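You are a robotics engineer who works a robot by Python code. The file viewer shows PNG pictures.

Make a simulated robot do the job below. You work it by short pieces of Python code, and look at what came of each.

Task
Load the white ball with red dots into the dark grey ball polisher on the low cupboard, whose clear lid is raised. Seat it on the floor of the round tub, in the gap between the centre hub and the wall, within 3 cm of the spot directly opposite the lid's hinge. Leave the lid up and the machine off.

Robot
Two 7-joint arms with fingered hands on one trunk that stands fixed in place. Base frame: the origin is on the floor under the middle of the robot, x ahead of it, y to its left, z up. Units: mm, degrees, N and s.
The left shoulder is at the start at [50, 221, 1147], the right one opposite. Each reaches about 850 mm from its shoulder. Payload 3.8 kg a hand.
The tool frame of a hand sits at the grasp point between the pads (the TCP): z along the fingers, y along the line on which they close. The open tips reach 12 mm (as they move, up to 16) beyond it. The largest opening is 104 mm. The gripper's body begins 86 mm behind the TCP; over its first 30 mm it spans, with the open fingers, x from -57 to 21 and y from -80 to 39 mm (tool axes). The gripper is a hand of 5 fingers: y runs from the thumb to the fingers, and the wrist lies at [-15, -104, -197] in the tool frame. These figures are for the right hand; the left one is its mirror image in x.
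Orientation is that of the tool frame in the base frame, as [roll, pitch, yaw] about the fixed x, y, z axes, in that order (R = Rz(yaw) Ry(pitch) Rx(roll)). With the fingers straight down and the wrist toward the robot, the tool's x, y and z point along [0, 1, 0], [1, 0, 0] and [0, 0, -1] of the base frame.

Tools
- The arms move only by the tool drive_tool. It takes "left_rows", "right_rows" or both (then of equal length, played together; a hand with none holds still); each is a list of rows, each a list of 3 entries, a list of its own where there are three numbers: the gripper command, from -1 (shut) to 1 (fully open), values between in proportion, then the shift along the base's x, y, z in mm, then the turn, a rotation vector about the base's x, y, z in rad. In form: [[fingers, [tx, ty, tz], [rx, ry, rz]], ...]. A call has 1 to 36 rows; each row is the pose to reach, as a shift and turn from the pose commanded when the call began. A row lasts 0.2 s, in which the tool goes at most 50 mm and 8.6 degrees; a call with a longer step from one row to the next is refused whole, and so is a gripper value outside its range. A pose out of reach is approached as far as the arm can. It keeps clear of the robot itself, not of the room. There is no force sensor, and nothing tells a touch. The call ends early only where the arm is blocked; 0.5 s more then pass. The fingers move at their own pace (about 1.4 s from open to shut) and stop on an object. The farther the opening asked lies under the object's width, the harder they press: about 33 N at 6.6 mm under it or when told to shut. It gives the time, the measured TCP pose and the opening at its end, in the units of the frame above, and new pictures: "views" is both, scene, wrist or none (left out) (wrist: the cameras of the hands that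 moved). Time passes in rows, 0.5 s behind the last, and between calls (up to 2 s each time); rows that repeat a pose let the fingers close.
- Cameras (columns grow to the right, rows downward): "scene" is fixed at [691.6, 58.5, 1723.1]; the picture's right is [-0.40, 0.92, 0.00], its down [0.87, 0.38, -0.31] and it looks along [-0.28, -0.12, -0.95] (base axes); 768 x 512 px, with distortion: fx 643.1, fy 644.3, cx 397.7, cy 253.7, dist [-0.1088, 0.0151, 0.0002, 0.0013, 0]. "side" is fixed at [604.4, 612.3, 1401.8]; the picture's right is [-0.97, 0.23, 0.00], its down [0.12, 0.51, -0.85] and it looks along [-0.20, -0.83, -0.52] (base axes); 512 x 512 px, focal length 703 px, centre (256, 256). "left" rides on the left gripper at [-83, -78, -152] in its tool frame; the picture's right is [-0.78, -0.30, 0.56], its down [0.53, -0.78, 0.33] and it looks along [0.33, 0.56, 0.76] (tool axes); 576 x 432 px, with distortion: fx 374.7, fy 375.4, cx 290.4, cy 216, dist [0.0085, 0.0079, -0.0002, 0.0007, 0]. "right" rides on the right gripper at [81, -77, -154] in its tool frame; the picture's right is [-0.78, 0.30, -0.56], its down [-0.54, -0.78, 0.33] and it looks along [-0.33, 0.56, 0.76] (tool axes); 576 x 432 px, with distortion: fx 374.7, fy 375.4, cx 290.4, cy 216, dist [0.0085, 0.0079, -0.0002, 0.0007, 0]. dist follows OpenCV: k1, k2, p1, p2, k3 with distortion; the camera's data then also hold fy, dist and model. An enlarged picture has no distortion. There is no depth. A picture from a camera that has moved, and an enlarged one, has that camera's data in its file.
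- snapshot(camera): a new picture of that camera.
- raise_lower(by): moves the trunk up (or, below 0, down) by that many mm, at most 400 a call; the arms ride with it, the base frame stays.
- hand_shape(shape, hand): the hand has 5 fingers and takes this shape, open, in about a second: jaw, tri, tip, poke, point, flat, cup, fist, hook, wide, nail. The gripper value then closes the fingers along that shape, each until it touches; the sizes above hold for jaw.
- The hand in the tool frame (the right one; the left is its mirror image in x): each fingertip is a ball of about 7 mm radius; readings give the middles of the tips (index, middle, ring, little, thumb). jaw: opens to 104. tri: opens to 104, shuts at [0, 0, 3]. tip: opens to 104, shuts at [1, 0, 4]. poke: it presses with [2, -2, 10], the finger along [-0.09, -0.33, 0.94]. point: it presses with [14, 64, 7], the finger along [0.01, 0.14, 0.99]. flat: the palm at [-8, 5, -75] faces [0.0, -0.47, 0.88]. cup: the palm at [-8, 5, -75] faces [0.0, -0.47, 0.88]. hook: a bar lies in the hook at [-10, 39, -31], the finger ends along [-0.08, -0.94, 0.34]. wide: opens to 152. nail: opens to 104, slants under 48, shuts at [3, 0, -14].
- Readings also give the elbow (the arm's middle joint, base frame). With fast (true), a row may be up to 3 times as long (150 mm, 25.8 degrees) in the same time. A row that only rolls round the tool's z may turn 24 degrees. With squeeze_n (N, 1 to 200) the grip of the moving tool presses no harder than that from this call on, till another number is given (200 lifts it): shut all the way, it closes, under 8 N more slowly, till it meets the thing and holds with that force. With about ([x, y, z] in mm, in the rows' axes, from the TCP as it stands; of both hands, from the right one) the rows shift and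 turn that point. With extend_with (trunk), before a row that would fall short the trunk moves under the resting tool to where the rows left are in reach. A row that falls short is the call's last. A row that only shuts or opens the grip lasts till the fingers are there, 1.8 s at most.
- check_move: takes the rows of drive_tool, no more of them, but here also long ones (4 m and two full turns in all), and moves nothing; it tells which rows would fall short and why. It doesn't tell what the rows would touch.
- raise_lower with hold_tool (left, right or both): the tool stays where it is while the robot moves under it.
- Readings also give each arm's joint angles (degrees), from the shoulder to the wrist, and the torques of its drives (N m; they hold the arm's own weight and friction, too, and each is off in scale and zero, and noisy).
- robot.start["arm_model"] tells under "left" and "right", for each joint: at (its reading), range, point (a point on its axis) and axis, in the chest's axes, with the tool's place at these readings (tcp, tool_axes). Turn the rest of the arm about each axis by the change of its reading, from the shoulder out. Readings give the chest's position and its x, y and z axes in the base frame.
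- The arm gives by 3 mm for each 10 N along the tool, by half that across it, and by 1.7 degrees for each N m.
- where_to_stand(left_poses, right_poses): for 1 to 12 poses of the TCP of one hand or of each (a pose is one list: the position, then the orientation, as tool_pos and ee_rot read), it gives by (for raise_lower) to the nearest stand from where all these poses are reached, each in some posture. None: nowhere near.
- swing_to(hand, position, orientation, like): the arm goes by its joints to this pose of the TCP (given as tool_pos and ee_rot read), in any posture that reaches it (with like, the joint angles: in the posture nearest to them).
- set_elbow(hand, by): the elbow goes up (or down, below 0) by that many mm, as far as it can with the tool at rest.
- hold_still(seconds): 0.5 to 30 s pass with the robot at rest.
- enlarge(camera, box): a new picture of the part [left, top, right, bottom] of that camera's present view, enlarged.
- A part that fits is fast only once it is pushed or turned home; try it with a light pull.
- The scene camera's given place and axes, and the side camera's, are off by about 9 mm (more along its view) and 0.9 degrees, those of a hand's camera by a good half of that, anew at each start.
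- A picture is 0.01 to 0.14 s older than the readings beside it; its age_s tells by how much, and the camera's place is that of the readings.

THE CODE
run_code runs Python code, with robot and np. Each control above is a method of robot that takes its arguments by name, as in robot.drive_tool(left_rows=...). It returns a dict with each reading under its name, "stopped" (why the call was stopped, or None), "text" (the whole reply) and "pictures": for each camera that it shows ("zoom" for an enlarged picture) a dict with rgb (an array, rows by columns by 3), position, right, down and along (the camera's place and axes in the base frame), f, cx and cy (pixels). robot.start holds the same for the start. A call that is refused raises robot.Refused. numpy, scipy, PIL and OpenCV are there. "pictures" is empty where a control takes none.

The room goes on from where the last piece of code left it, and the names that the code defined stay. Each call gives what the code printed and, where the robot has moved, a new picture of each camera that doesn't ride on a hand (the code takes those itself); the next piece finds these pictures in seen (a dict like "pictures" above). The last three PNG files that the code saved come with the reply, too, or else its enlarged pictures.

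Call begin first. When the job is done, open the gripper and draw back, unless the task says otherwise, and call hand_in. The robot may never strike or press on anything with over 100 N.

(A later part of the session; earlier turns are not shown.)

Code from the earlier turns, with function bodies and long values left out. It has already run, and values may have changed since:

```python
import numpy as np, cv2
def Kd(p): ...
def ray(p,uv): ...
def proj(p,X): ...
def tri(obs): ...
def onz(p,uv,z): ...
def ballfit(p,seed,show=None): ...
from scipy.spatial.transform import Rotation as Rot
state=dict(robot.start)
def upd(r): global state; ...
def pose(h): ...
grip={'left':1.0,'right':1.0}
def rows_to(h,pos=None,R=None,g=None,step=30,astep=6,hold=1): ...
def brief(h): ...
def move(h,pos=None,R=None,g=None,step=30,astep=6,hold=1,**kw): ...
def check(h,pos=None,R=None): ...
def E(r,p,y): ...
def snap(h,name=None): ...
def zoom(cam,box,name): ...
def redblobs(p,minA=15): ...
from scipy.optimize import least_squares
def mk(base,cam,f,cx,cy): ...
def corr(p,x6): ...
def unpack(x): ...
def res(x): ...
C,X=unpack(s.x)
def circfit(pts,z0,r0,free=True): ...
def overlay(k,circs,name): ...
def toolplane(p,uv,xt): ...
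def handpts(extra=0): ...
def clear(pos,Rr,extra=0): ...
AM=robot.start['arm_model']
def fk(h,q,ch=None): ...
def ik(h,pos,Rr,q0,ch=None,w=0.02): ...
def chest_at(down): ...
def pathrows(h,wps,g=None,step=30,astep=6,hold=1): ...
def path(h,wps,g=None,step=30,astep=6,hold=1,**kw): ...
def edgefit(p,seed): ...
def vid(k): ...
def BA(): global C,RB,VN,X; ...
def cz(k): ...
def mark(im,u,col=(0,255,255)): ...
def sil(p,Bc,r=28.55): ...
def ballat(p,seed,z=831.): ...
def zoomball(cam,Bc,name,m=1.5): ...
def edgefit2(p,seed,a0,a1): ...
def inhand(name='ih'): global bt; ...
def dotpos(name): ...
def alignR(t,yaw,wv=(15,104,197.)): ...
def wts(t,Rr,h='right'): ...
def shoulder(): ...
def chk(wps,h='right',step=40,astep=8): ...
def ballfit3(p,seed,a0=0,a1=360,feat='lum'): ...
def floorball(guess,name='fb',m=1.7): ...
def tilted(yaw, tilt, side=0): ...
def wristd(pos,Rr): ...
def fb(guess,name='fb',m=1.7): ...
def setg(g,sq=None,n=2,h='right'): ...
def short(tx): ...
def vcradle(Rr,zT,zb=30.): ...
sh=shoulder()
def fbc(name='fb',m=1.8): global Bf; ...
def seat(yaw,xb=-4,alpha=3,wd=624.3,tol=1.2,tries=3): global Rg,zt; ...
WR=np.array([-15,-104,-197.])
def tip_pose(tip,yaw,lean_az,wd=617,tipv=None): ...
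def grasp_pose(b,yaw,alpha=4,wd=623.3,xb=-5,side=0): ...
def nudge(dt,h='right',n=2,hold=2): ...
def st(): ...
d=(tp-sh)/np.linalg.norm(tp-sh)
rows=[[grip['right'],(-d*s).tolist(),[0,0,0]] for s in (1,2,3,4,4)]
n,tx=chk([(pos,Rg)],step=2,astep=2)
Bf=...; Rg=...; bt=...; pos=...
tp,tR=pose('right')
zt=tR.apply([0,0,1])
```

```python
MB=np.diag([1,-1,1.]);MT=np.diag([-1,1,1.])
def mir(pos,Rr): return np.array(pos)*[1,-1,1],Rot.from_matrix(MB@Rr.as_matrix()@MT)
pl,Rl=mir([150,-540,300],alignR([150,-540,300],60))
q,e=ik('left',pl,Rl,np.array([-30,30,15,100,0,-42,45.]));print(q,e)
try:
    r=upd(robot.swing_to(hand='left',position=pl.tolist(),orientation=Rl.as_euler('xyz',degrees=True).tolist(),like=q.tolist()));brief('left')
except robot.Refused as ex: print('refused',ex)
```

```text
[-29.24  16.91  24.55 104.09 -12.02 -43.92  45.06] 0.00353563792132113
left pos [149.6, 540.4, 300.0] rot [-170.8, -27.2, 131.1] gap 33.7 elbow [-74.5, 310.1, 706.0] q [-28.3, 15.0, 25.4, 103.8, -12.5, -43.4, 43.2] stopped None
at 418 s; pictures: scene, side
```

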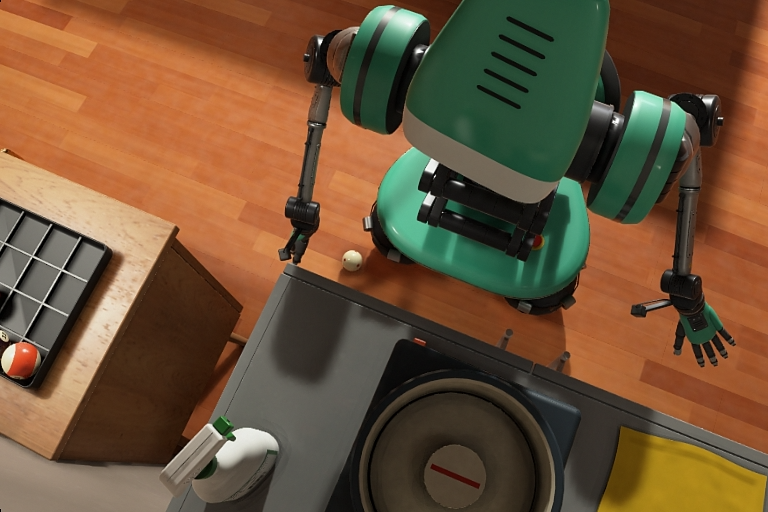

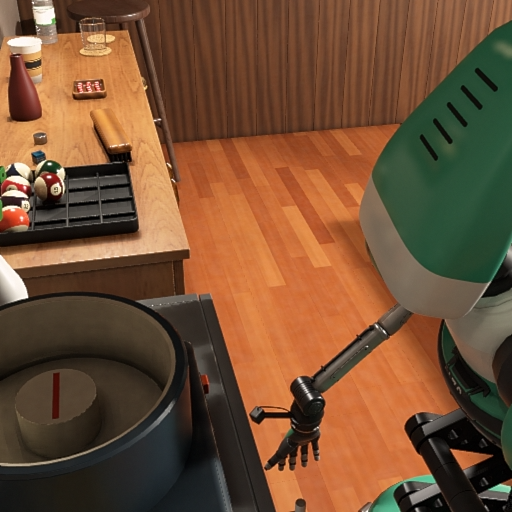

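```python
for h in ('right','left'): setg(-0.5,200,h=h,n=3)
FT=(np.array(state['right_fingertips'])+np.array(state['left_fingertips'])*[-1,1,1])/2;print(FT)
MCP=np.array([[11,29,-77],[-9,34,-80],[-27,30,-76],[-44,22,-76.]])
def segd(P,A,B):
    t=np.clip((P-A)@(B-A)/((B-A)@(B-A)),0,1);Q=A+t*(B-A);return np.linalg.norm(P-Q),Q
def nest(pair,s):
    ax=FT[1]-MCP[1];ax=ax/np.linalg.norm(ax);n0=np.array([0,-ax[2],ax[1]])
    f=lambda P:[segd(P,MCP[i],FT[i])[0]-36.0 for i in pair]+[(FT[1]-P)@ax-s]
    return least_squares(f,(FT[pair[0]]+FT[pair[1]])/2+n0*33).x
AX=(FT[1]-MCP[1])/np.linalg.norm(FT[1]-MCP[1]);phi=np.degrees(np.arctan2(AX[1],AX[2]));print('finger axis from tool z',phi)
def funnelR(e,p): return Rot.from_euler('y',-p,degrees=True)*tilted(0,phi+e)
def funnel(b,e,p,pair,s,gap=0):
    Rr=funnelR(e,p);nt=nest(pair,s);return np.array(b,float)-Rr.apply(nt)-[0,gap,0],Rr
for pair,p in (((1,2),0),((1,2),8),((1,2),15),((0,1),0),((0,1),8)):
  for e in (22,30):
    for s in (6,10):
        pos,Rr=funnel([305,0,28.6],e,p,pair,s);w=pos+Rr.apply(FT)
        nt=nest(pair,s);els=[np.degrees(np.arcsin(Rr.apply(nt-segd(nt,MCP[i],FT[i])[1])[2]/36)) for i in pair]
        print(pair,p,e,s,'wd',round(wristd(pos,Rr),1),'wrist',(pos+Rr.apply(WR)).round(0),'tips z',w[:,2].round(0),'y',w[:,1].round(0),'elev',np.round(els))
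```

```text
g -0.5 asked 26.0 gap 15.7 [[15.9, 72.4, -5.6], [-9.4, 79.9, 1.0], [-33.6, 72.9, -4.4], [-58.0, 54.6, -19.8], [54.2, 39.7, -34.6]] dt 1.5
g -0.5 asked 26.0 gap 14.3 [[-15.8, 71.7, -5.3], [9.3, 80.3, 1.7], [34.6, 72.0, -3.4], [59.1, 54.0, -20.6], [-53.5, 41.5, -35.1]] dt 1.4
[[ 16.1   71.8   -5.4 ]
 [ -9.35  80.1    1.35]
 [-34.1   72.45  -3.9 ]
 [-58.55  54.3  -20.2 ]
 [ 53.85  40.6  -34.85]]
finger axis from tool z 29.53967078662696
(1, 2) 0 22 6 wd 630.4 wrist [306. -71. 277.] tips z [20. 10. 19. 43. 63.] y [-31. -30. -30. -31. -34.] elev [22. 15.]
(1, 2) 0 22 10 wd 634.2 wrist [306. -70. 274.] tips z [17.  6. 15. 40. 60.] y [-29. -29. -28. -30. -33.] elev [22. 16.]
(1, 2) 0 30 6 wd 635.0 wrist [ 306. -105.  265.] tips z [16.  6. 15. 39. 58.] y [-29. -28. -28. -33. -39.] elev [29. 22.]
(1, 2) 0 30 10 wd 638.6 wrist [ 306. -103.  261.] tips z [13.  2. 11. 35. 55.] y [-27. -26. -26. -31. -37.] elev [29. 23.]
(1, 2) 8 22 6 wd 625.1 wrist [272. -71. 275.] tips z [25. 11. 17. 37. 73.] y [-31. -30. -30. -31. -34.] elev [20. 19.]
(1, 2) 8 22 10 wd 629.0 wrist [272. -70. 271.] tips z [21.  7. 13. 34. 69.] y [-29. -29. -28. -30. -33.] elev [20. 20.]
(1, 2) 8 30 6 wd 629.9 wrist [ 273. -105.  263.] tips z [21.  7. 13. 33. 68.] y [-29. -28. -28. -33. -39.] elev [27. 26.]
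(1, 2) 8 30 10 wd 633.7 wrist [ 274. -103.  259.] tips z [17.  3.  9. 29. 64.] y [-27. -26. -26. -31. -37.] elev [27. 27.]
(1, 2) 15 22 6 wd 625.7 wrist [242. -71. 269.] tips z [29. 12. 15. 32. 80.] y [-31. -30. -30. -31. -34.] elev [18. 23.]
(1, 2) 15 22 10 wd 629.7 wrist [243. -70. 265.] tips z [25.  9. 11. 28. 77.] y [-29. -29. -28. -30. -33.] elev [18. 23.]
(1, 2) 15 30 6 wd 630.5 wrist [ 245. -105.  257.] tips z [25.  8. 11. 28. 75.] y [-29. -28. -28. -33. -39.] elev [25. 30.]
(1, 2) 15 30 10 wd 634.3 wrist [ 246. -103.  254.] tips z [22.  5.  7. 24. 72.] y [-27. -26. -26. -31. -37.] elev [25. 30.]
(0, 1) 0 22 6 wd 626.9 wrist [291. -71. 277.] tips z [21. 10. 19. 44. 63.] y [-30. -30. -30. -31. -34.] elev [13. 21.]
(0, 1) 0 22 10 wd 630.9 wrist [292. -70. 274.] tips z [17.  6. 15. 40. 60.] y [-29. -29. -28. -30. -33.] elev [16. 21.]
(0, 1) 0 30 6 wd 631.4 wrist [ 291. -105.  265.] tips z [16.  6. 15. 39. 58.] y [-29. -27. -28. -33. -39.] elev [20. 29.]
(0, 1) 0 30 10 wd 635.2 wrist [ 292. -103.  262.] tips z [13.  2. 12. 36. 55.] y [-27. -25. -26. -31. -37.] elev [23. 29.]
(0, 1) 8 22 6 wd 624.3 wrist [257. -71. 273.] tips z [23.  9. 15. 35. 71.] y [-30. -30. -30. -31. -34.] elev [ 9. 23.]
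(0, 1) 8 22 10 wd 628.3 wrist [258. -70. 269.] tips z [19.  5. 11. 32. 67.] y [-29. -29. -28. -30. -33.] elev [12. 23.]
(0, 1) 8 30 6 wd 629.1 wrist [ 259. -105.  261.] tips z [19.  5. 11. 31. 66.] y [-29. -27. -28. -33. -39.] elev [15. 31.]
(0, 1) 8 30 10 wd 632.9 wrist [ 259. -103.  257.] tips z [16.  2.  7. 28. 62.] y [-27. -25. -26. -31. -37.] elev [19. 31.]
at 421 s; pictures: scene, side
```

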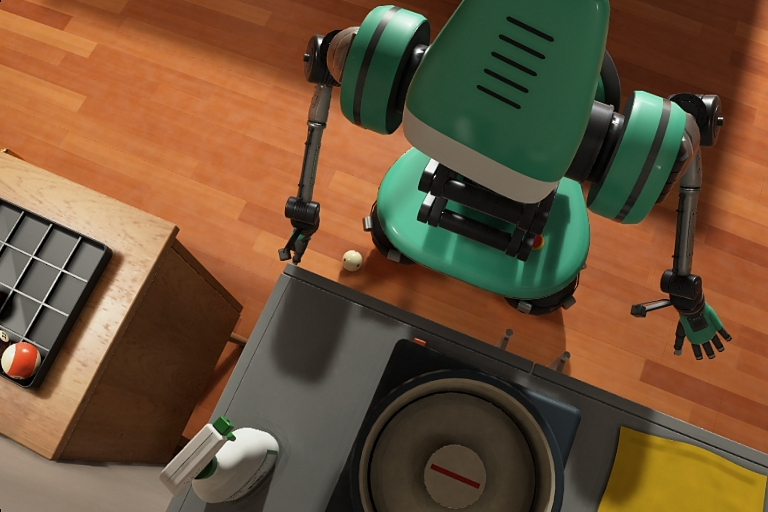

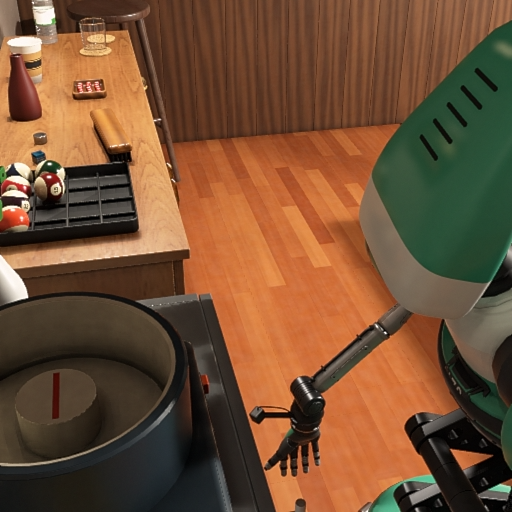

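```python
def setcup(g):
    global FT,AX,phi
    rows=[[g,[0,0,0],[0,0,0]]]*3
    upd(robot.drive_tool(left_rows=rows,right_rows=rows));grip['left']=grip['right']=g
    FT=(np.array(state['right_fingertips'])+np.array(state['left_fingertips'])*[-1,1,1])/2
    print(state['right_fingertips'],state['left_fingertips'])
    AX=(FT[1]-MCP[1])/np.linalg.norm(FT[1]-MCP[1]);phi=np.degrees(np.arctan2(AX[1],AX[2]));print('phi',phi)
setcup(0.05)
for xb,p in ((300,4),(300,8),(300,12),(280,0),(280,4),(280,8),(265,-3),(265,1),(265,5)):
    pair=(1,2)
    pos,Rr=funnel([xb,0,28.6],21,p,pair,5)
    wd=wristd(pos,Rr);pos2=pos+[0,0,max(0,wd-620)]
    n,tx=chk([([380,-250,220],funnelR(18,5)),(pos2+[40,-40,90],Rr),(pos2+[0,-10,30],Rr),(pos2,Rr)],step=20)
    print(xb,p,'wd',round(wd,1),'wrist',(pos2+Rr.apply(WR)).round(0),n,short(tx))
```

```text
[[18.0, 84.9, -13.5], [-8.6, 94.8, -7.9], [-36.3, 86.7, -12.8], [-61.0, 64.9, -26.5], [54.2, 39.7, -34.6]] [[-17.0, 84.7, -14.1], [9.5, 95.0, -8.3], [35.3, 85.9, -12.8], [62.2, 65.3, -26.9], [-53.9, 41.8, -35.4]]
phi 40.26492407009435
300 4 wd 620.4 wrist [ 286. -101.  277.] 25  row 20, 21, 22, 23, 24, 25 (row 20: the arm would meet the robot's body; short by 14.0 mm a
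300 8 wd 618.4 wrist [ 269. -101.  275.] 25  row 20, 21, 22, 23, 24, 25 (row 20: the arm would meet the robot's body; short by 15.0 mm a
300 12 wd 618.1 wrist [ 252. -101.  272.] 25  row 20, 21, 22, 23, 24, 25 (row 20: the arm would meet the robot's body; short by 19.0 mm a
280 0 wd 619.4 wrist [ 283. -101.  277.] 25  row 18, 19, 20, 21, 22, 23, 24, 25 (row 18: the arm would meet the robot's body; short by 1
280 4 wd 616.4 wrist [ 266. -101.  276.] 25  row 18, 19, 20, 21, 22, 23, 24, 25 (row 18: the arm would meet the robot's body; short by 1
280 8 wd 615.0 wrist [ 249. -101.  275.] 26  row 19, 20, 21, 22, 23, 24, 25, 26 (row 19: the arm would meet the robot's body; short by 1
265 -3 wd 619.5 wrist [ 281. -101.  276.] 26  row 18, 19, 20, 21, 22, 23, 24, 25, 26 (row 18: the arm would meet the robot's body; short 
265 1 wd 615.6 wrist [ 264. -101.  277.] 26  row 18, 19, 20, 21, 22, 23, 24, 25, 26 (row 18: the arm would meet the robot's body; short 
265 5 wd 613.4 wrist [ 247. -101.  276.] 26  row 18, 19, 20, 21, 22, 23, 24, 25, 26 (row 18: the arm would meet the robot's body; short
at 422 s; pictures: scene, side
```

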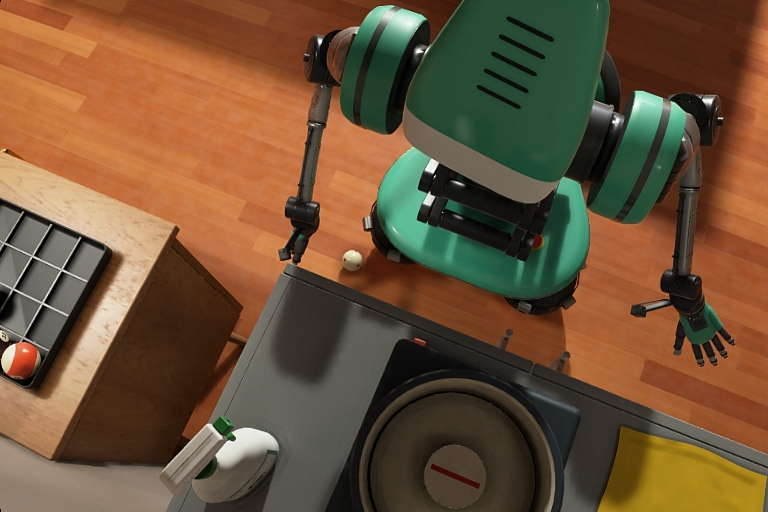

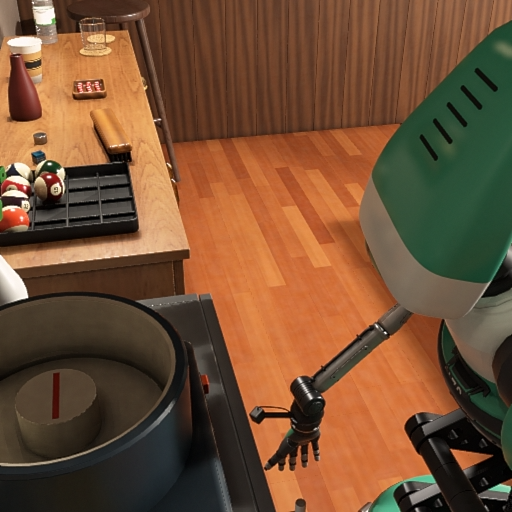

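```python
import inspect
r=robot.hold_still(seconds=0.5)
print(r['text'])
```

```text
t: 422.5
left_tool_pos: [149.6, 540.2, 300.0]
left_ee_rot: [-170.8, -27.2, 131.1]
left_finger_gap: 31.2
left_shape: cup
left_fingertips: [[-17.0, 84.7, -14.1], [9.5, 95.0, -8.3], [35.3, 85.9, -12.8], [62.2, 65.3, -26.9], [-53.9, 41.8, -35.4]]
left_joint angles: [-28.3, 15.0, 25.3, 103.8, -12.4, -43.4, 43.2]
left_joint torques: [-5.1, 3.14, 5.06, 4.31, -0.62, 0.31, -0.08]
left_elbow: [-74.5, 310.1, 706.0]
right_tool_pos: [291.6, -338.9, 203.1]
right_ee_rot: [-145.2, -0.4, -0.2]
right_finger_gap: 31.5
right_shape: cup
right_fingertips: [[18.0, 84.9, -13.5], [-8.6, 94.8, -7.9], [-36.3, 86.7, -12.8], [-61.0, 64.9, -26.5], [54.2, 39.7, -34.6]]
right_joint angles: [-3.8, 33.5, -7.1, 88.7, 26.6, -50.6, 98.9]
right_joint torques: [-0.77, 5.46, 2.13, 5.16, 0.09, -0.05, -0.07]
right_elbow: [37.4, -376.5, 655.4]
trunk travel left (down, up): [0.0, 456.0]
chest position: [118.9, -0.5, 890.2]
chest axes: [[0.8596, 0.0, -0.511], [0.0, 1.0, 0.0], [0.511, 0.0, 0.8596]]
at 423 s; pictures: scene, side
```

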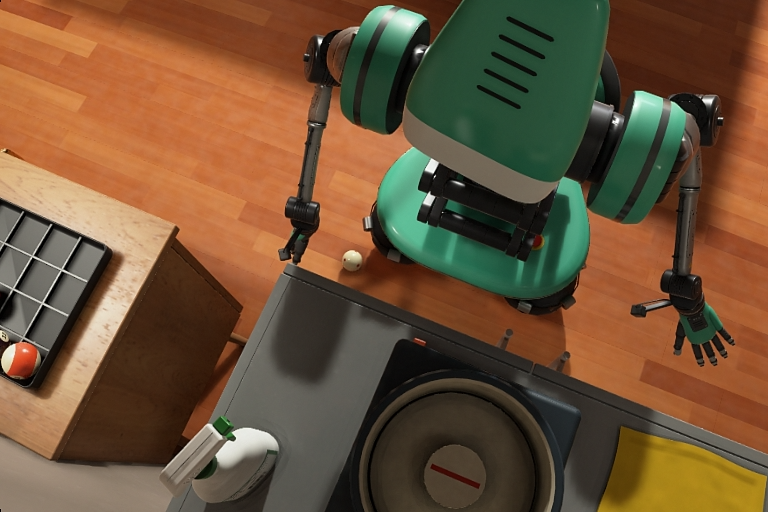

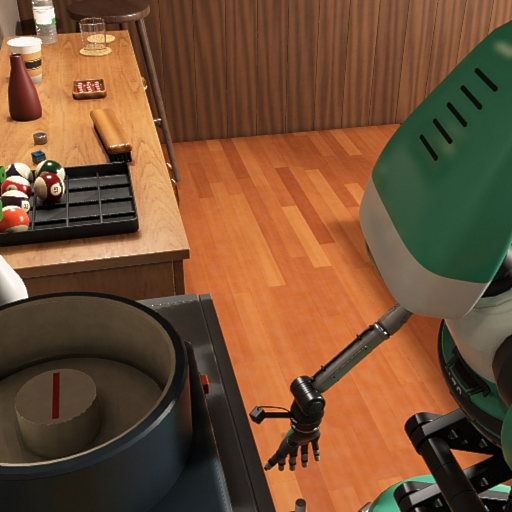

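```python
upd(r)
print('phi',phi,'FT',FT,'MCP',MCP, 'shoulder',shoulder())
S=shoulder()
def wpose(wx,wy,wd,Rr):
    wz=S[2]-np.sqrt(wd**2-(wx-S[0])**2-(wy-S[1])**2)
    return np.array([wx,wy,wz])-Rr.apply(WR),Rr
Rf=funnelR(21,5)
print(Rf.as_euler('xyz',degrees=True))
for wx in [260,280,300,320,340,360]:
    wps=[wpose(wx+20,-300,590,Rf),wpose(wx,-221,616,Rf)]
    n0=len(pathrows('right',wps,step=40,astep=8,hold=0))
    ys=list(range(-200,-59,10))
    wps+= [wpose(wx,y,616,Rf) for y in ys]
    n,tx=chk(wps)
    print(wx,n0,n,tx[:330])
```

```text
phi 40.26492407009435 FT [[ 17.5   84.8  -13.8 ]
 [ -9.05  94.9   -8.1 ]
 [-35.8   86.3  -12.8 ]
 [-61.6   65.1  -26.7 ]
 [ 54.05  40.75 -35.  ]] MCP [[ 11.  29. -77.]
 [ -9.  34. -80.]
 [-27.  30. -76.]
 [-44.  22. -76.]] shoulder [ 153.13 -221.6   870.09]
[-118.74   -5.      0.  ]
260 8 23 right hand would fall short: row 8, 9, 10, 11, 12, 13, 14, 15, 16, 17, 18, 19, 20, 21, 22, 23 (row 8: the arm would meet the robot's body; short by 5.0 mm and 0.0 degrees; no clear posture reaches the last pose from here; with extend_with the robot looks for a place from which the rows are in reach)
280 8 23 right hand would fall short: row 10, 11, 12, 13, 14, 15, 16, 17, 18, 19, 20, 21, 22, 23 (row 10: the arm would meet the robot's body; short by 6.0 mm and 0.0 degrees; no clear posture reaches the last pose from here; with extend_with the robot looks for a place from which the rows are in reach)
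300 8 23 right hand would fall short: row 14, 15, 16, 17, 18, 19, 20, 21, 22, 23 (row 14: the arm would meet the robot's body; short by 5.0 mm and 0.0 degrees; no clear posture reaches the last pose from here; with extend_with the robot looks for a place from which the rows are in reach)
320 8 23 right hand would fall short: row 22, 23 (row 22: the arm would meet the robot's body; short by 8.0 mm and 0.0 degrees; no clear posture reaches the last pose from here; with extend_with the robot looks for a place from which the rows are in reach)
340 9 24 every row is in reach
360 9 24 every row is in reach
at 423 s; pictures: scene, side
```

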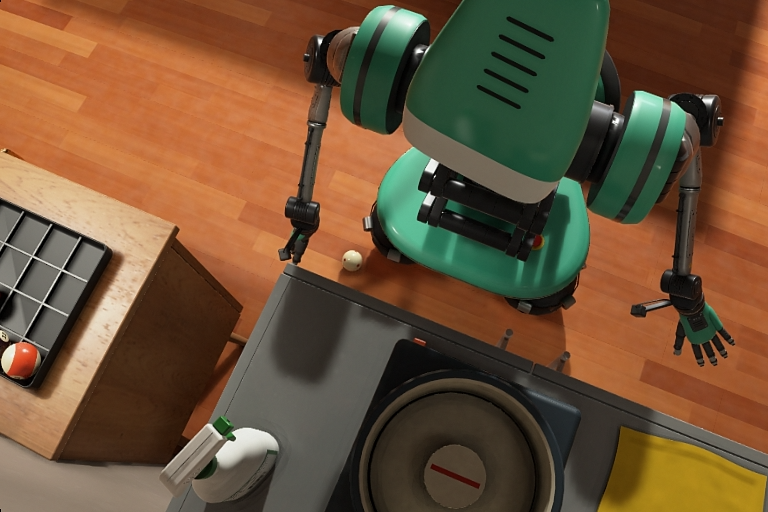

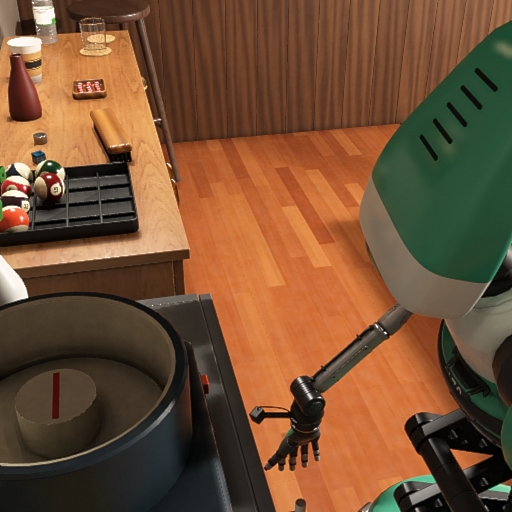

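```python
import re
print(np.array(AM['right']['range']).tolist()); print(np.array(AM['left']['range']).tolist())
def firstbad(tx):
    m=re.search(r'\(row (\d+): ([^;]*); short by ([\d.]+)',tx)
    return (int(m.group(1)),m.group(2),float(m.group(3))) if m else None
def xlimit(wy,Rr,wd=621,x0=350,x1=270,dx=4):
    wps=[wpose(320,-300,590,Rr),wpose(x0,-200,610,Rr),wpose(x0,wy,wd,Rr)]
    n0=len(pathrows('right',wps,step=45,astep=8,hold=0))
    xs=list(np.arange(x0-dx,x1,-dx))[:36-n0]
    wps+=[wpose(x,wy,wd,Rr) for x in xs]
    rows=pathrows('right',wps,step=45,astep=8,hold=0)
    tx=robot.check_move(right_rows=rows)['text'].split('\n')[0]
    fb_=firstbad(tx)
    if fb_ is None: return ('ok to',xs[-1])
    i=fb_[0]-n0-1
    return (xs[i]+fb_[2] if i>=0 else 'early %d/%d'%(fb_[0],n0),fb_[1][:40],fb_[2])
for wy in [-100,-125]:
    for e,p in [(21,-10),(21,5),(21,20),(21,40),(30,10)]:
        print(wy,e,p,xlimit(wy,funnelR(e,p)))
```

```text
[[-66.0, 170.0], [-23.0, 147.0], [-147.0, 147.0], [2.0, 144.0], [-164.0, 164.0], [-115.0, 115.0], [-172.0, 172.0]]
[[-66.0, 170.0], [-23.0, 147.0], [-147.0, 147.0], [2.0, 144.0], [-164.0, 164.0], [-115.0, 115.0], [-172.0, 172.0]]
-100 21 -10 ('early 10/11', "the arm would meet the robot's body", 27.0)
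-100 21 5 (np.float64(317.0), "the arm would meet the robot's body", 7.0)
-100 21 20 (np.float64(310.0), "the arm would meet the robot's body", 4.0)
-100 21 40 (np.float64(308.0), "the arm would meet the robot's body", 6.0)
-100 30 10 (np.float64(314.0), "the arm would meet the robot's body", 4.0)
-125 21 -10 ('early 10/10', "the arm would meet the robot's body", 31.0)
-125 21 5 (np.float64(311.0), "the arm would meet the robot's body", 5.0)
-125 21 20 (np.float64(303.0), "the arm would meet the robot's body", 5.0)
-125 21 40 (np.float64(302.0), "the arm would meet the robot's body", 4.0)
-125 30 10 (np.float64(306.0), "the arm would meet the robot's body", 4.0)
at 423 s; pictures: scene, side
```

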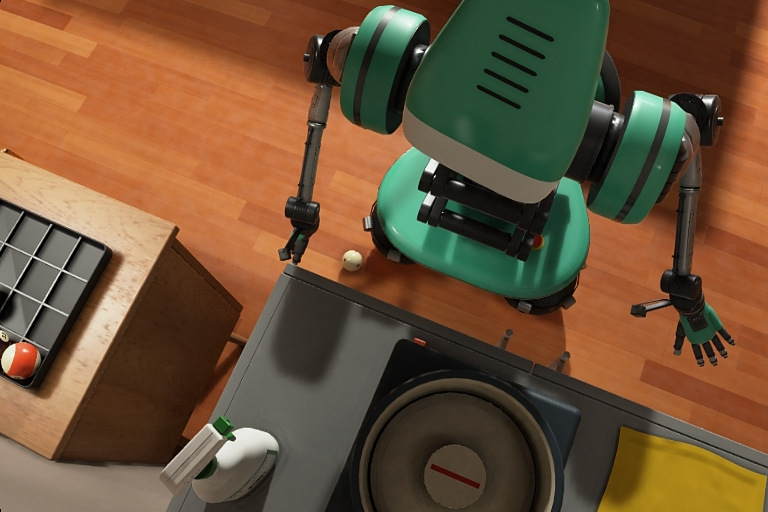

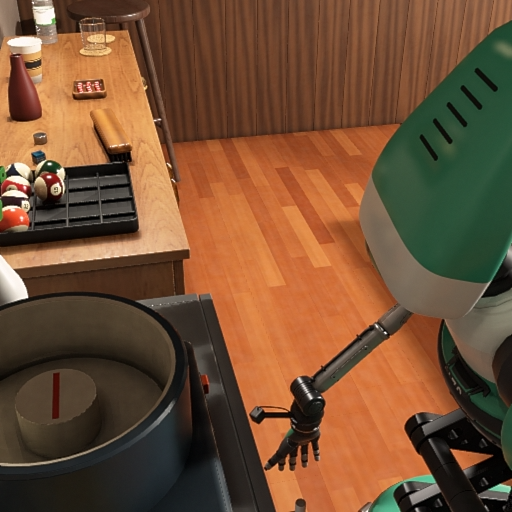

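```python
def contacts(pos,Rr,b,idx=(0,1,2,3)):
    bt=Rr.inv().apply(np.array(b)-pos);out=[]
    for i in idx:
        a,c=MCP[i],FT[i];d=c-a;t=np.clip((bt-a)@d/(d@d),0,1);q=a+t*d;v=bt-q
        out.append((np.linalg.norm(v),Rr.apply(v/np.linalg.norm(v)),(1-t)*np.linalg.norm(d)))
    return out
def xlim(wy,p): return np.interp(p,[0,5,10,20,40],[322,317,314.5,310,308])+(wy+100)*0.26+1.5
def solve_floor(e,p,toe=0,wd=622.5,pair=(1,2)):
    Rr=Rot.from_euler('z',toe,degrees=True)*funnelR(e,p)
    def f(x):
        pos,_=wpose(xlim(x[0],p),x[0],wd,Rr);c=contacts(pos,Rr,[x[1],0,28.6],pair)
        return [c[0][0]-35.6,c[1][0]-35.6]
    best=None
    w0=np.array([330,0,28.6])-Rr.apply(nest(pair,0)-WR)
    s=least_squares(f,[w0[1],330+xlim(w0[1],p)-w0[0]])
    pos,_=wpose(xlim(s.x[0],p),s.x[0],wd,Rr);c=contacts(pos,Rr,[s.x[1],0,28.6],pair)
    n1,n2=c[0][1],c[1][1];lam=np.array([-n2[0],n1[0]])/(n1[0]-n2[0]);nn=lam[0]*n1+lam[1]*n2
    return pos,Rr,s.x,c,lam,np.degrees(np.arctan2(nn[2],nn[1])),[round((pos+Rr.apply(t))[2],1) for t in FT]
for e in [15,20,25,30]:
    for p in [2,6,10,15]:
        pos,Rr,x,c,lam,al,tz=solve_floor(e,p)
        print(e,p,'wy %.0f xb %.0f'%tuple(x),'alpha %.1f'%al,'lam',lam.round(2),'n',c[0][1].round(2),c[1][1].round(2),'tipz',np.array(tz))
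```

```text
15 2 wy -75 xb 332 alpha 8.3 lam [0.59 0.41] n [-0.31  0.92  0.23] [ 0.45  0.89 -0.01] tipz [32.8 20.3 29.1 53.5 82.3]
15 6 wy -75 xb 347 alpha 8.3 lam [0.58 0.42] n [-0.32  0.92  0.21] [0.45 0.89 0.02] tipz [35.2 21.  27.9 50.4 87.1]
15 10 wy -75 xb 363 alpha 5.3 lam [0.56 0.44] n [-0.35  0.93  0.15] [0.44 0.9  0.01] tipz [39.4 23.4 28.3 48.8 93.3]
15 15 wy -75 xb 383 alpha -1.5 lam [0.54 0.46] n [-0.37  0.93  0.01] [ 0.43  0.9  -0.06] tipz [ 46.3  28.3  30.8  48.6 102.4]
20 2 wy -97 xb 326 alpha 12.3 lam [0.58 0.42] n [-0.32  0.9   0.3 ] [0.44 0.89 0.05] tipz [30.5 18.  26.8 51.2 80.5]
20 6 wy -97 xb 340 alpha 12.2 lam [0.57 0.43] n [-0.34  0.9   0.28] [0.44 0.89 0.08] tipz [33.  18.7 25.6 48.1 85.3]
20 10 wy -98 xb 356 alpha 9.3 lam [0.54 0.46] n [-0.36  0.91  0.21] [0.43 0.9  0.07] tipz [37.1 21.  26.  46.5 91.4]
20 15 wy -98 xb 375 alpha 2.7 lam [0.51 0.49] n [-0.39  0.92  0.08] [0.41 0.91 0.01] tipz [ 43.9  25.8  28.4  46.1 100.5]
25 2 wy -120 xb 319 alpha 10.4 lam [0.54 0.46] n [-0.35  0.89  0.28] [0.41 0.91 0.03] tipz [31.1 18.6 27.5 51.6 81.2]
25 6 wy -120 xb 333 alpha 10.5 lam [0.52 0.48] n [-0.37  0.89  0.26] [0.41 0.91 0.06] tipz [33.6 19.4 26.3 48.5 86.1]
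25 10 wy -120 xb 348 alpha 7.7 lam [0.5 0.5] n [-0.39  0.9   0.19] [0.39 0.92 0.05] tipz [37.7 21.7 26.7 46.9 92.2]
25 15 wy -121 xb 366 alpha 1.4 lam [0.48 0.52] n [-0.42  0.91  0.06] [ 0.38  0.93 -0.01] tipz [ 44.5  26.5  29.   46.5 101.2]
30 2 wy -142 xb 310 alpha 2.5 lam [0.45 0.55] n [-0.41  0.89  0.17] [ 0.35  0.94 -0.07] tipz [34.7 22.4 31.1 54.9 84.6]
30 6 wy -142 xb 324 alpha 3.1 lam [0.45 0.55] n [-0.42  0.89  0.15] [ 0.35  0.94 -0.04] tipz [37.3 23.1 29.9 51.8 89.4]
30 10 wy -142 xb 339 alpha 0.8 lam [0.44 0.56] n [-0.44  0.89  0.09] [ 0.35  0.94 -0.05] tipz [41.3 25.4 30.3 50.1 95.5]
30 15 wy -142 xb 357 alpha -5.1 lam [0.43 0.57] n [-0.45  0.89 -0.04] [ 0.34  0.93 -0.11] tipz [ 48.1  30.1  32.6  49.7 104.5]
at 423 s; pictures: none, as the robot has not moved
```

```python
RV=tilted(0,phi)
def crR(e,psi,toe=0): return Rot.from_euler('z',toe,degrees=True)*Rot.from_euler('x',e,degrees=True)*Rot.from_euler('y',-psi,degrees=True)*RV
def cradle(b,e,psi,s,toe=0,gap=0,yaw=0):
    Rr=crR(e,psi,toe);pr=-Rr.apply(nest((1,2),s))-[0,gap,0];pl,Rl=mir(pr,Rr);Y=Rot.from_euler('z',yaw,degrees=True);b=np.array(b,float)
    return b+Y.apply(pr),Y*Rr,b+Y.apply(pl),Y*Rl
def rows2(wps,step=30,astep=6,hold=1):
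    cur={h:pose(h) for h in('right','left')};p0=dict(cur);rows={'right':[],'left':[]}
    for w in wps:
        tg={'right':(np.array(w[0],float),w[1]),'left':(np.array(w[2],float),w[3])}
        rv={h:(tg[h][1]*cur[h][1].inv()).as_rotvec() for h in tg}
        n=max([1]+[int(np.ceil(np.linalg.norm(tg[h][0]-cur[h][0])/step)) for h in tg]+[int(np.ceil(np.degrees(np.linalg.norm(rv[h]))/astep)) for h in tg])
        for h in tg:
            for i in range(1,n+1):
                rows[h].append([float(grip[h]),(cur[h][0]+(tg[h][0]-cur[h][0])*i/n-p0[h][0]).tolist(),(Rot.from_rotvec(rv[h]*i/n)*cur[h][1]*p0[h][1].inv()).as_rotvec().tolist()])
        cur=tg
    return dict(right_rows=rows['right']+[rows['right'][-1]]*hold,left_rows=rows['left']+[rows['left'][-1]]*hold)
def chk2(wps,step=30,astep=6):
    rr=rows2(wps,step,astep,0);tx=robot.check_move(**rr)['text'];return len(rr['left_rows']),tx[:600]
def path2(wps,step=30,astep=6,hold=1,**kw):
    r=upd(robot.drive_tool(**rows2(wps,step,astep,hold),**kw));brief('right');brief('left');return r
def both(pos,Rr): return (pos,Rr)+tuple(mir(pos,Rr))
pl,Rl=mir(*pose('right'))
print(pl,Rl.as_euler('xyz',degrees=True))
print(chk([(pl+[0,40,30],Rl)],'left'))
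move('left',pl+[0,40,30],Rl)
w=cradle([330,0,70],21,4,0,gap=60)
print(w[0],w[0]+w[1].apply(WR))
w0=both(np.array([350,-250,200.]),crR(10,4))
print(chk2([w0,w]))
```

```text
[291.6 338.9 203.1] [-145.2    0.4 -179.8]
(9, 'every row is in reach')
left pos [292.3, 378.0, 235.2] rot [-145.0, 0.6, -179.9] gap 31.3 elbow [14.7, 292.8, 619.3] q [-3.8, 12.1, 20.4, 92.8, 21.8, -63.2, 69.4] stopped None
[345.79 -39.82 138.15] [ 315.65 -162.    322.58]
(13, 'every row is in reach\nleft fingertips at the last pose, as now bent (base frame): [[366.0, 94.0, 69.0], [340.0, 93.0, 56.0], [313.0, 93.0, 65.0], [285.0, 94.0, 88.0], [399.0, 92.0, 120.0]]\nright fingertips at the last pose, as now bent (base frame): [[367.0, -95.0, 70.0], [340.0, -93.0, 56.0], [313.0, -93.0, 65.0], [286.0, -95.0, 89.0], [400.0, -92.0, 121.0]]')
at 425 s; pictures: scene, side
```

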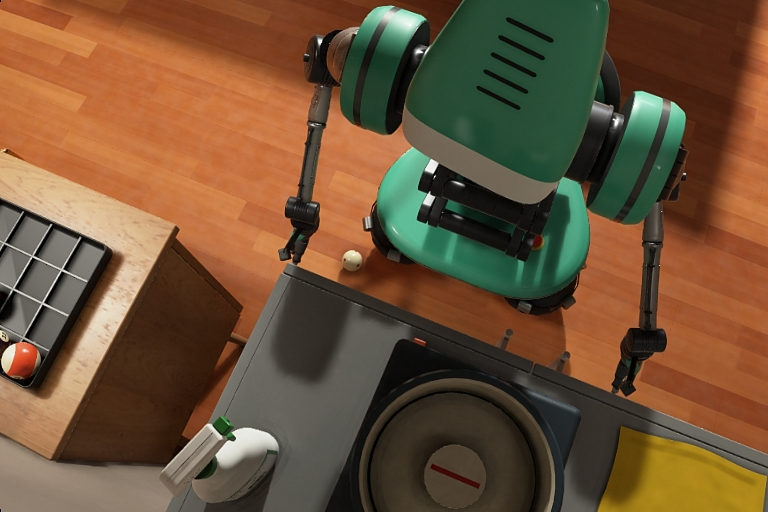

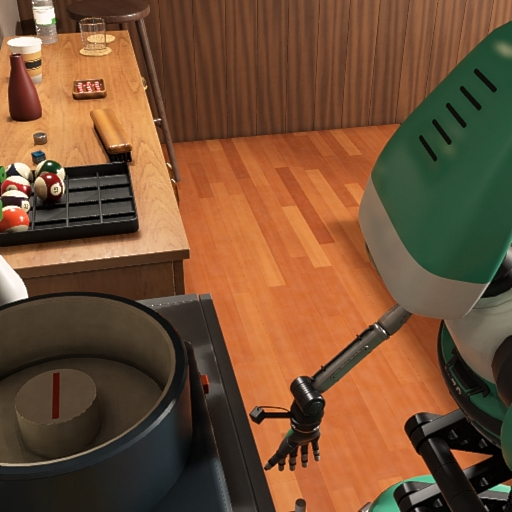

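```python
Rr=Rot.from_euler('z',-32,degrees=True)*crR(75,0)
pr=np.array([170,-520,430.])-Rr.apply(WR)
pl,Rl=mir(pr,Rr)
print(pl,chk([(pl,Rl)],'left'))
move('left',pl,Rl)
pL1=snap('left','cupfront1')
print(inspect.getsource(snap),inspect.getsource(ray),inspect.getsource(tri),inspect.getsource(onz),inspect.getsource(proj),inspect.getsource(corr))
```

```text
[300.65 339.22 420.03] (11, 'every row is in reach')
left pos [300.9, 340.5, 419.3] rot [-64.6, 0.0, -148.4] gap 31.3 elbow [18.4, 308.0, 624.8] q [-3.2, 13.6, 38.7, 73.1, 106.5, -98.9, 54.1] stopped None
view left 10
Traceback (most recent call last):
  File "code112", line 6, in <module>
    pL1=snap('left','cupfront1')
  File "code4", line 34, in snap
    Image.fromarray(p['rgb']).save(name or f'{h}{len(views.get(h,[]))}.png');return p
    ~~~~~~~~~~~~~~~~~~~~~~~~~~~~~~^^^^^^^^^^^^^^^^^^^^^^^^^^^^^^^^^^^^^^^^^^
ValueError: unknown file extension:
at 429 s; pictures: scene, side
```

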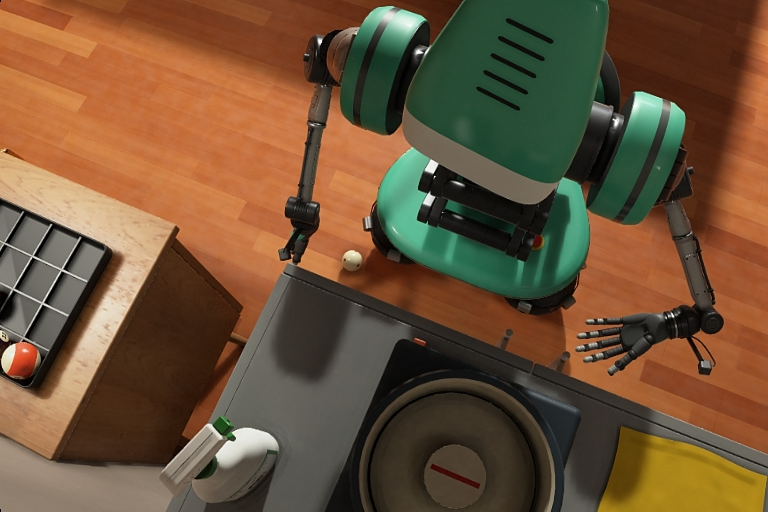

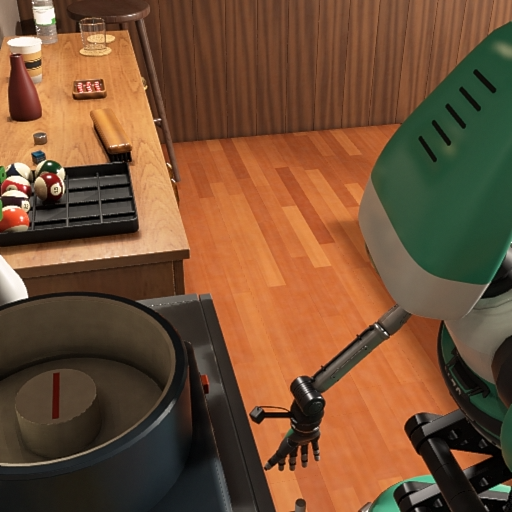

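```python
pL1=snap('left','cupfront1.png')
```

```text
view left 11
at 429 s; pictures: cupfront1.png
```

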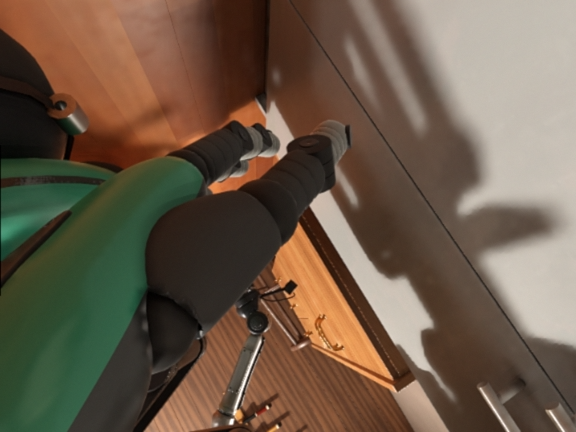

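```python
print(C.keys())
p=corr(pL1,C['left']) if 'left' in C else pL1
def onplane(p,uv,ax,val):
    o,v=ray(p,uv);return o+v*(val-o[ax])/v[ax]
print('plinth floor',onz(p,(265,10),0),onz(p,(265,90),0),onz(p,(257,98),0))
for uv in [(270,10),(270,100),(285,0),(520,330)]: print('door',uv,onplane(p,uv,0,465).round(),onplane(p,uv,0,480).round())
for uv in [(482,385),(552,408)]: print('handle',[onplane(p,uv,0,x).round() for x in (430,440,450)])
sc=corr(seen['scene'],C['scene'])
for uv in [(509,332),(567,355)]: print('top',[onz(sc,uv,z).round() for z in (550,650,750)])
zoom('scene',[470,300,600,390],'hz'); zoom('left',[200,0,344,108],'hz2')
```

```text
dict_keys(['left', 'right', 'scene', 'side'])
plinth floor [520.06  17.62   0.  ] [ 524.23 -207.16    0.  ] [ 504.03 -223.74    0.  ]
door (270, 10) [465. 143. 106.] [480. 113.  81.]
door (270, 100) [465. -38. 116.] [480. -83.  93.]
door (285, 0) [465. 186. 136.] [480. 159. 114.]
door (520, 330) [465. 200. 537.] [480. 174. 547.]
handle [array([430., 147., 576.]), array([440., 123., 587.]), array([450.,  99., 598.])]
handle [array([430., 234., 578.]), array([440., 216., 588.]), array([450., 197., 599.])]
top [array([388., 139., 550.]), array([414., 132., 650.]), array([440., 125., 750.])]
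top [array([388., 253., 550.]), array([414., 236., 650.]), array([440., 219., 750.])]
at 429 s; pictures: hz.png, hz2.png
```

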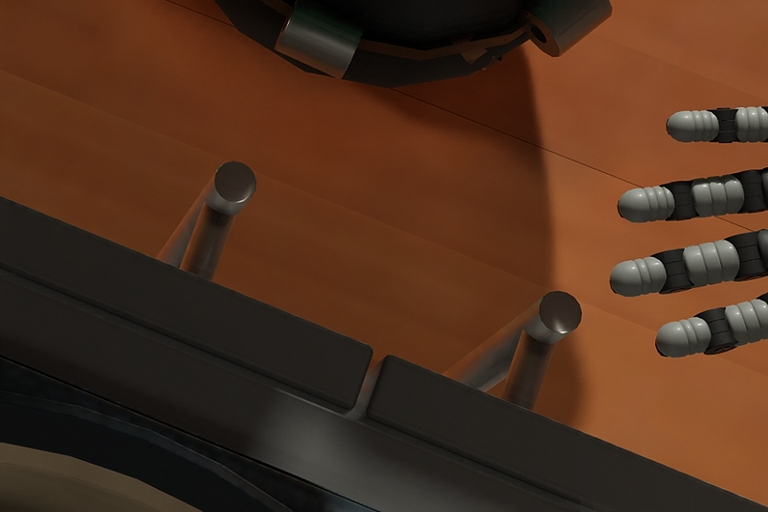

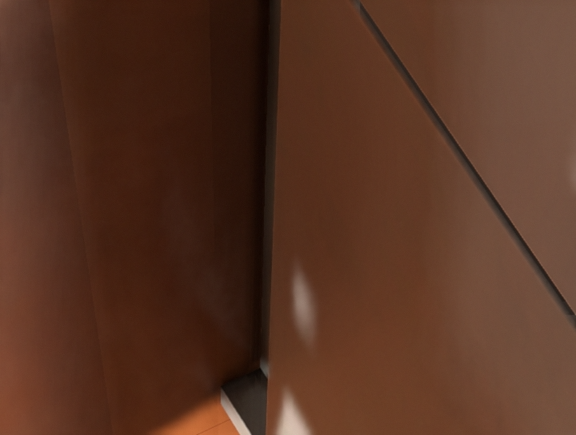

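```python
pl,Rl=mir(*pose('right'))
move('left',pl+[0,20,20],Rl)
w0=both(np.array([345,-250,200.]),crR(10,4))
w=cradle([332,0,70],21,4,0,gap=60)
print(chk2([w0,w])[1][:100])
path2([w0,w])
print(state['right_joint torques'],state['left_joint torques'])
snap('right','r.png');snap('left','l.png')
```

```text
left pos [292.4, 359.2, 221.9] rot [-145.5, 0.8, -179.7] gap 31.3 elbow [12.1, 310.1, 629.4] q [-5.5, 16.2, 13.0, 92.8, 21.1, -59.4, 78.3] stopped None
every row is in reach
left fingertips at the last pose, as now bent (base frame): [[367.0, 92.0, 71.
right pos [349.4, -39.5, 136.7] rot [-118.6, -3.4, -1.3] gap 31.5 elbow [132.0, -249.2, 581.9] q [21.7, 7.8, -27.1, 55.2, 41.0, -35.2, 86.5] stopped None
left pos [346.6, 37.7, 137.3] rot [-118.8, 3.5, -178.7] gap 31.3 elbow [133.1, 252.5, 580.9] q [21.8, 9.0, -29.7, 56.0, 41.0, -34.3, 89.2] stopped None
[2.04, -0.5, -0.49, 5.7, 0.39, -0.04, -0.06] [2.66, -0.93, 1.15, 4.67, -0.01, 0.2, -0.13]
view right 25
view left 12
at 435 s; pictures: scene, side, r.png, l.png
```

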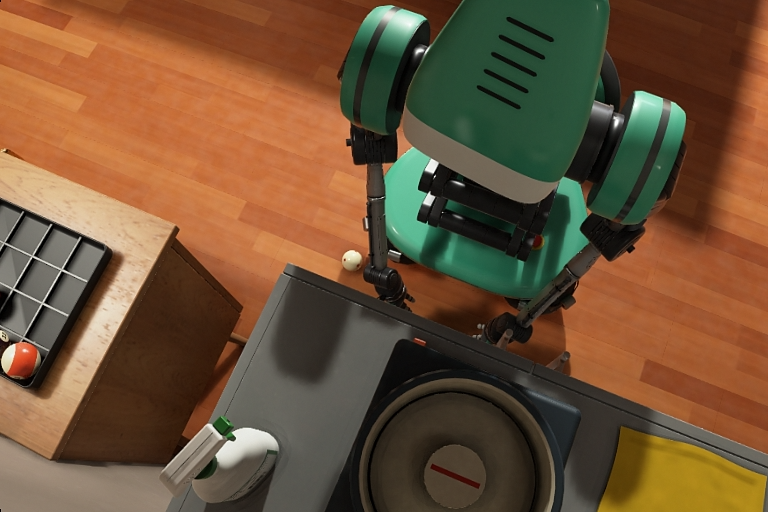

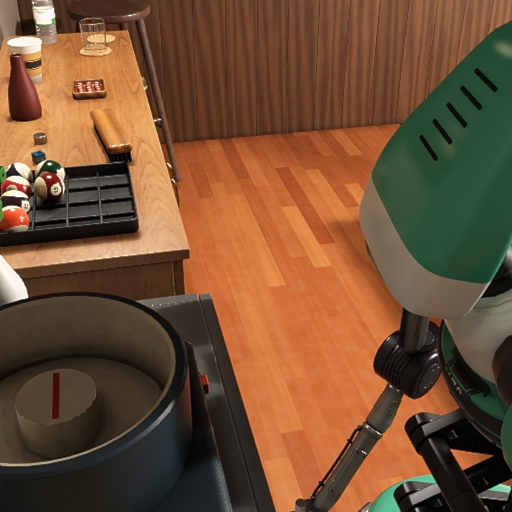

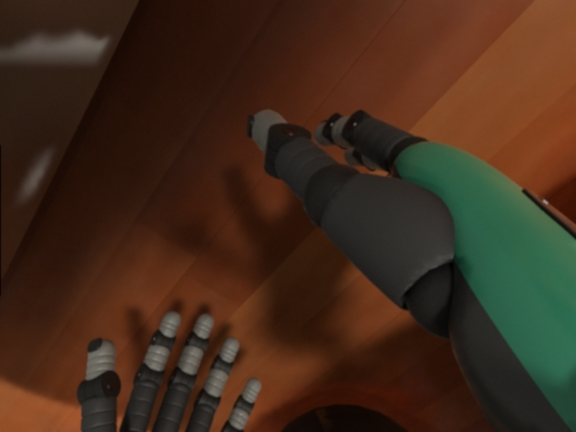

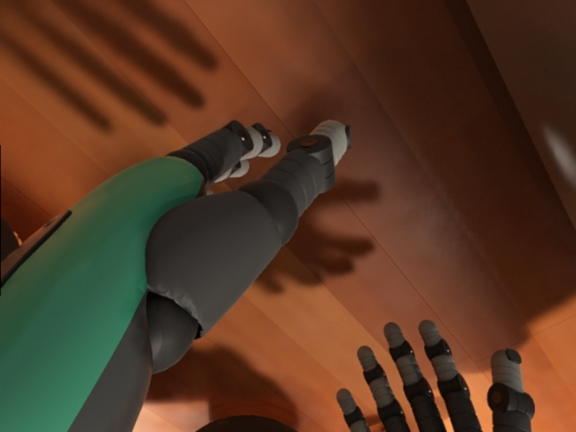

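```python
def scoopW(e,wx=319,wy=-102,wd=622.3,psi=4,toe=-1.3):
    return both(*wpose(wx,wy,wd,crR(e,psi,toe)))
for e in [16,20,21,22,25]:
    w=scoopW(e);print(e,np.array([w[0]+w[1].apply(t) for t in FT]).round(1).tolist())
wps=[scoopW(14,wy=-125,wd=612),scoopW(16),scoopW(21),scoopW(23),scoopW(25)]
print(chk2(wps,step=10,astep=2))
```

```text
16 [[370.7, -56.5, 26.4], [345.0, -56.2, 13.1], [317.7, -54.2, 21.0], [290.3, -52.9, 44.6], [404.2, -51.1, 77.1]]
20 [[371.1, -38.7, 30.3], [345.4, -37.6, 17.0], [318.1, -36.1, 25.0], [290.7, -36.4, 48.5], [404.5, -36.9, 81.3]]
21 [[371.2, -34.3, 31.4], [345.5, -33.0, 18.1], [318.2, -31.6, 26.2], [290.8, -32.4, 49.7], [404.6, -33.4, 82.5]]
22 [[371.3, -30.0, 32.7], [345.6, -28.4, 19.4], [318.3, -27.2, 27.4], [290.9, -28.3, 50.9], [404.7, -29.9, 83.8]]
25 [[371.6, -17.0, 36.8], [345.9, -14.7, 23.6], [318.6, -14.0, 31.7], [291.1, -16.3, 55.1], [404.9, -19.6, 87.9]]
(15, "left hand would fall short: row 15 (row 15: the arm would meet the robot's body; short by 6.0 mm and 2.0 degrees; no clear posture reaches the last pose from here; with extend_with the robot looks for a place from which the rows are in reach)\nright hand would fall short: row 12, 13, 14, 15 (row 12: the arm would meet the robot's body; short by 5.0 mm and 1.0 degrees; no clear posture reaches the last pose from here; with extend_with the robot looks for a place from which the rows are in reach)\nleft fingertips at the last pose, as now bent (base frame): [[371.0, 18.0, 37.0], [346.0, 16.0, 24.0]")
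at 435 s; pictures: scene, side
```

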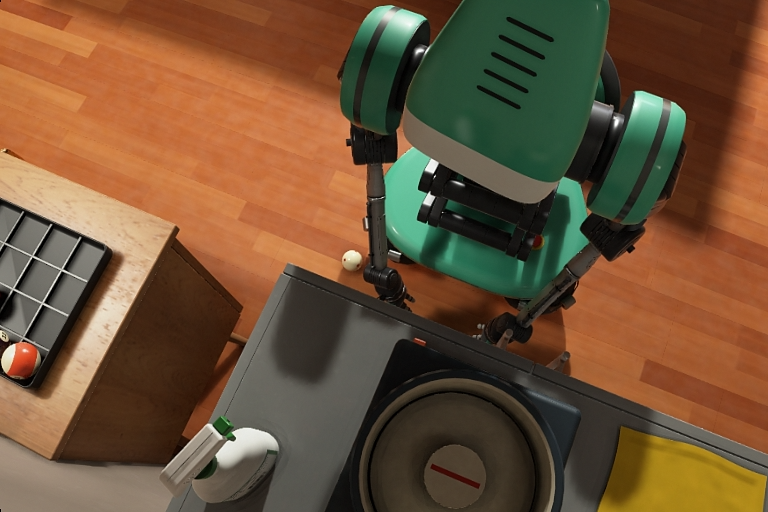

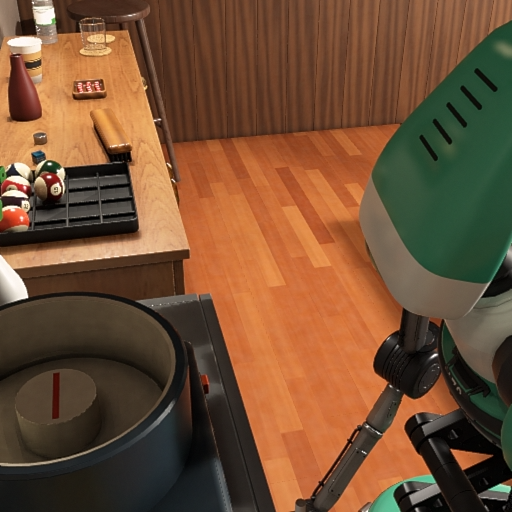

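```python
def rep(tx):
    out=[]
    for l in tx.split('\n'):
        if 'fall short' in l: out.append((l[:5],firstbad(l)[0],firstbad(l)[1][:32],firstbad(l)[2]))
    return out or 'ok'
def chk2(wps,step=30,astep=6):
    rr=rows2(wps,step,astep,0);tx=robot.check_move(**rr)['text'];return len(rr['left_rows']),rep(tx)
for wx in [319,322,326,335]:
    pre=[scoopW(14,wx=wx,wy=-125,wd=612),scoopW(16,wx=wx)]
    n0=len(rows2(pre,10,2,0)['left_rows'])
    es=list(range(17,29))
    print(wx,n0,chk2(pre+[scoopW(e,wx=wx) for e in es],step=10,astep=2))
```

```text
319 9 (21, [('left ', 17, "the arm would meet the robot's b", 6.0), ('right', 14, "the arm would meet the robot's b", 4.0)])
322 9 (21, [('right', 19, "the arm would meet the robot's b", 4.0)])
326 9 (21, 'ok')
335 9 (21, 'ok')
at 435 s; pictures: scene, side
```

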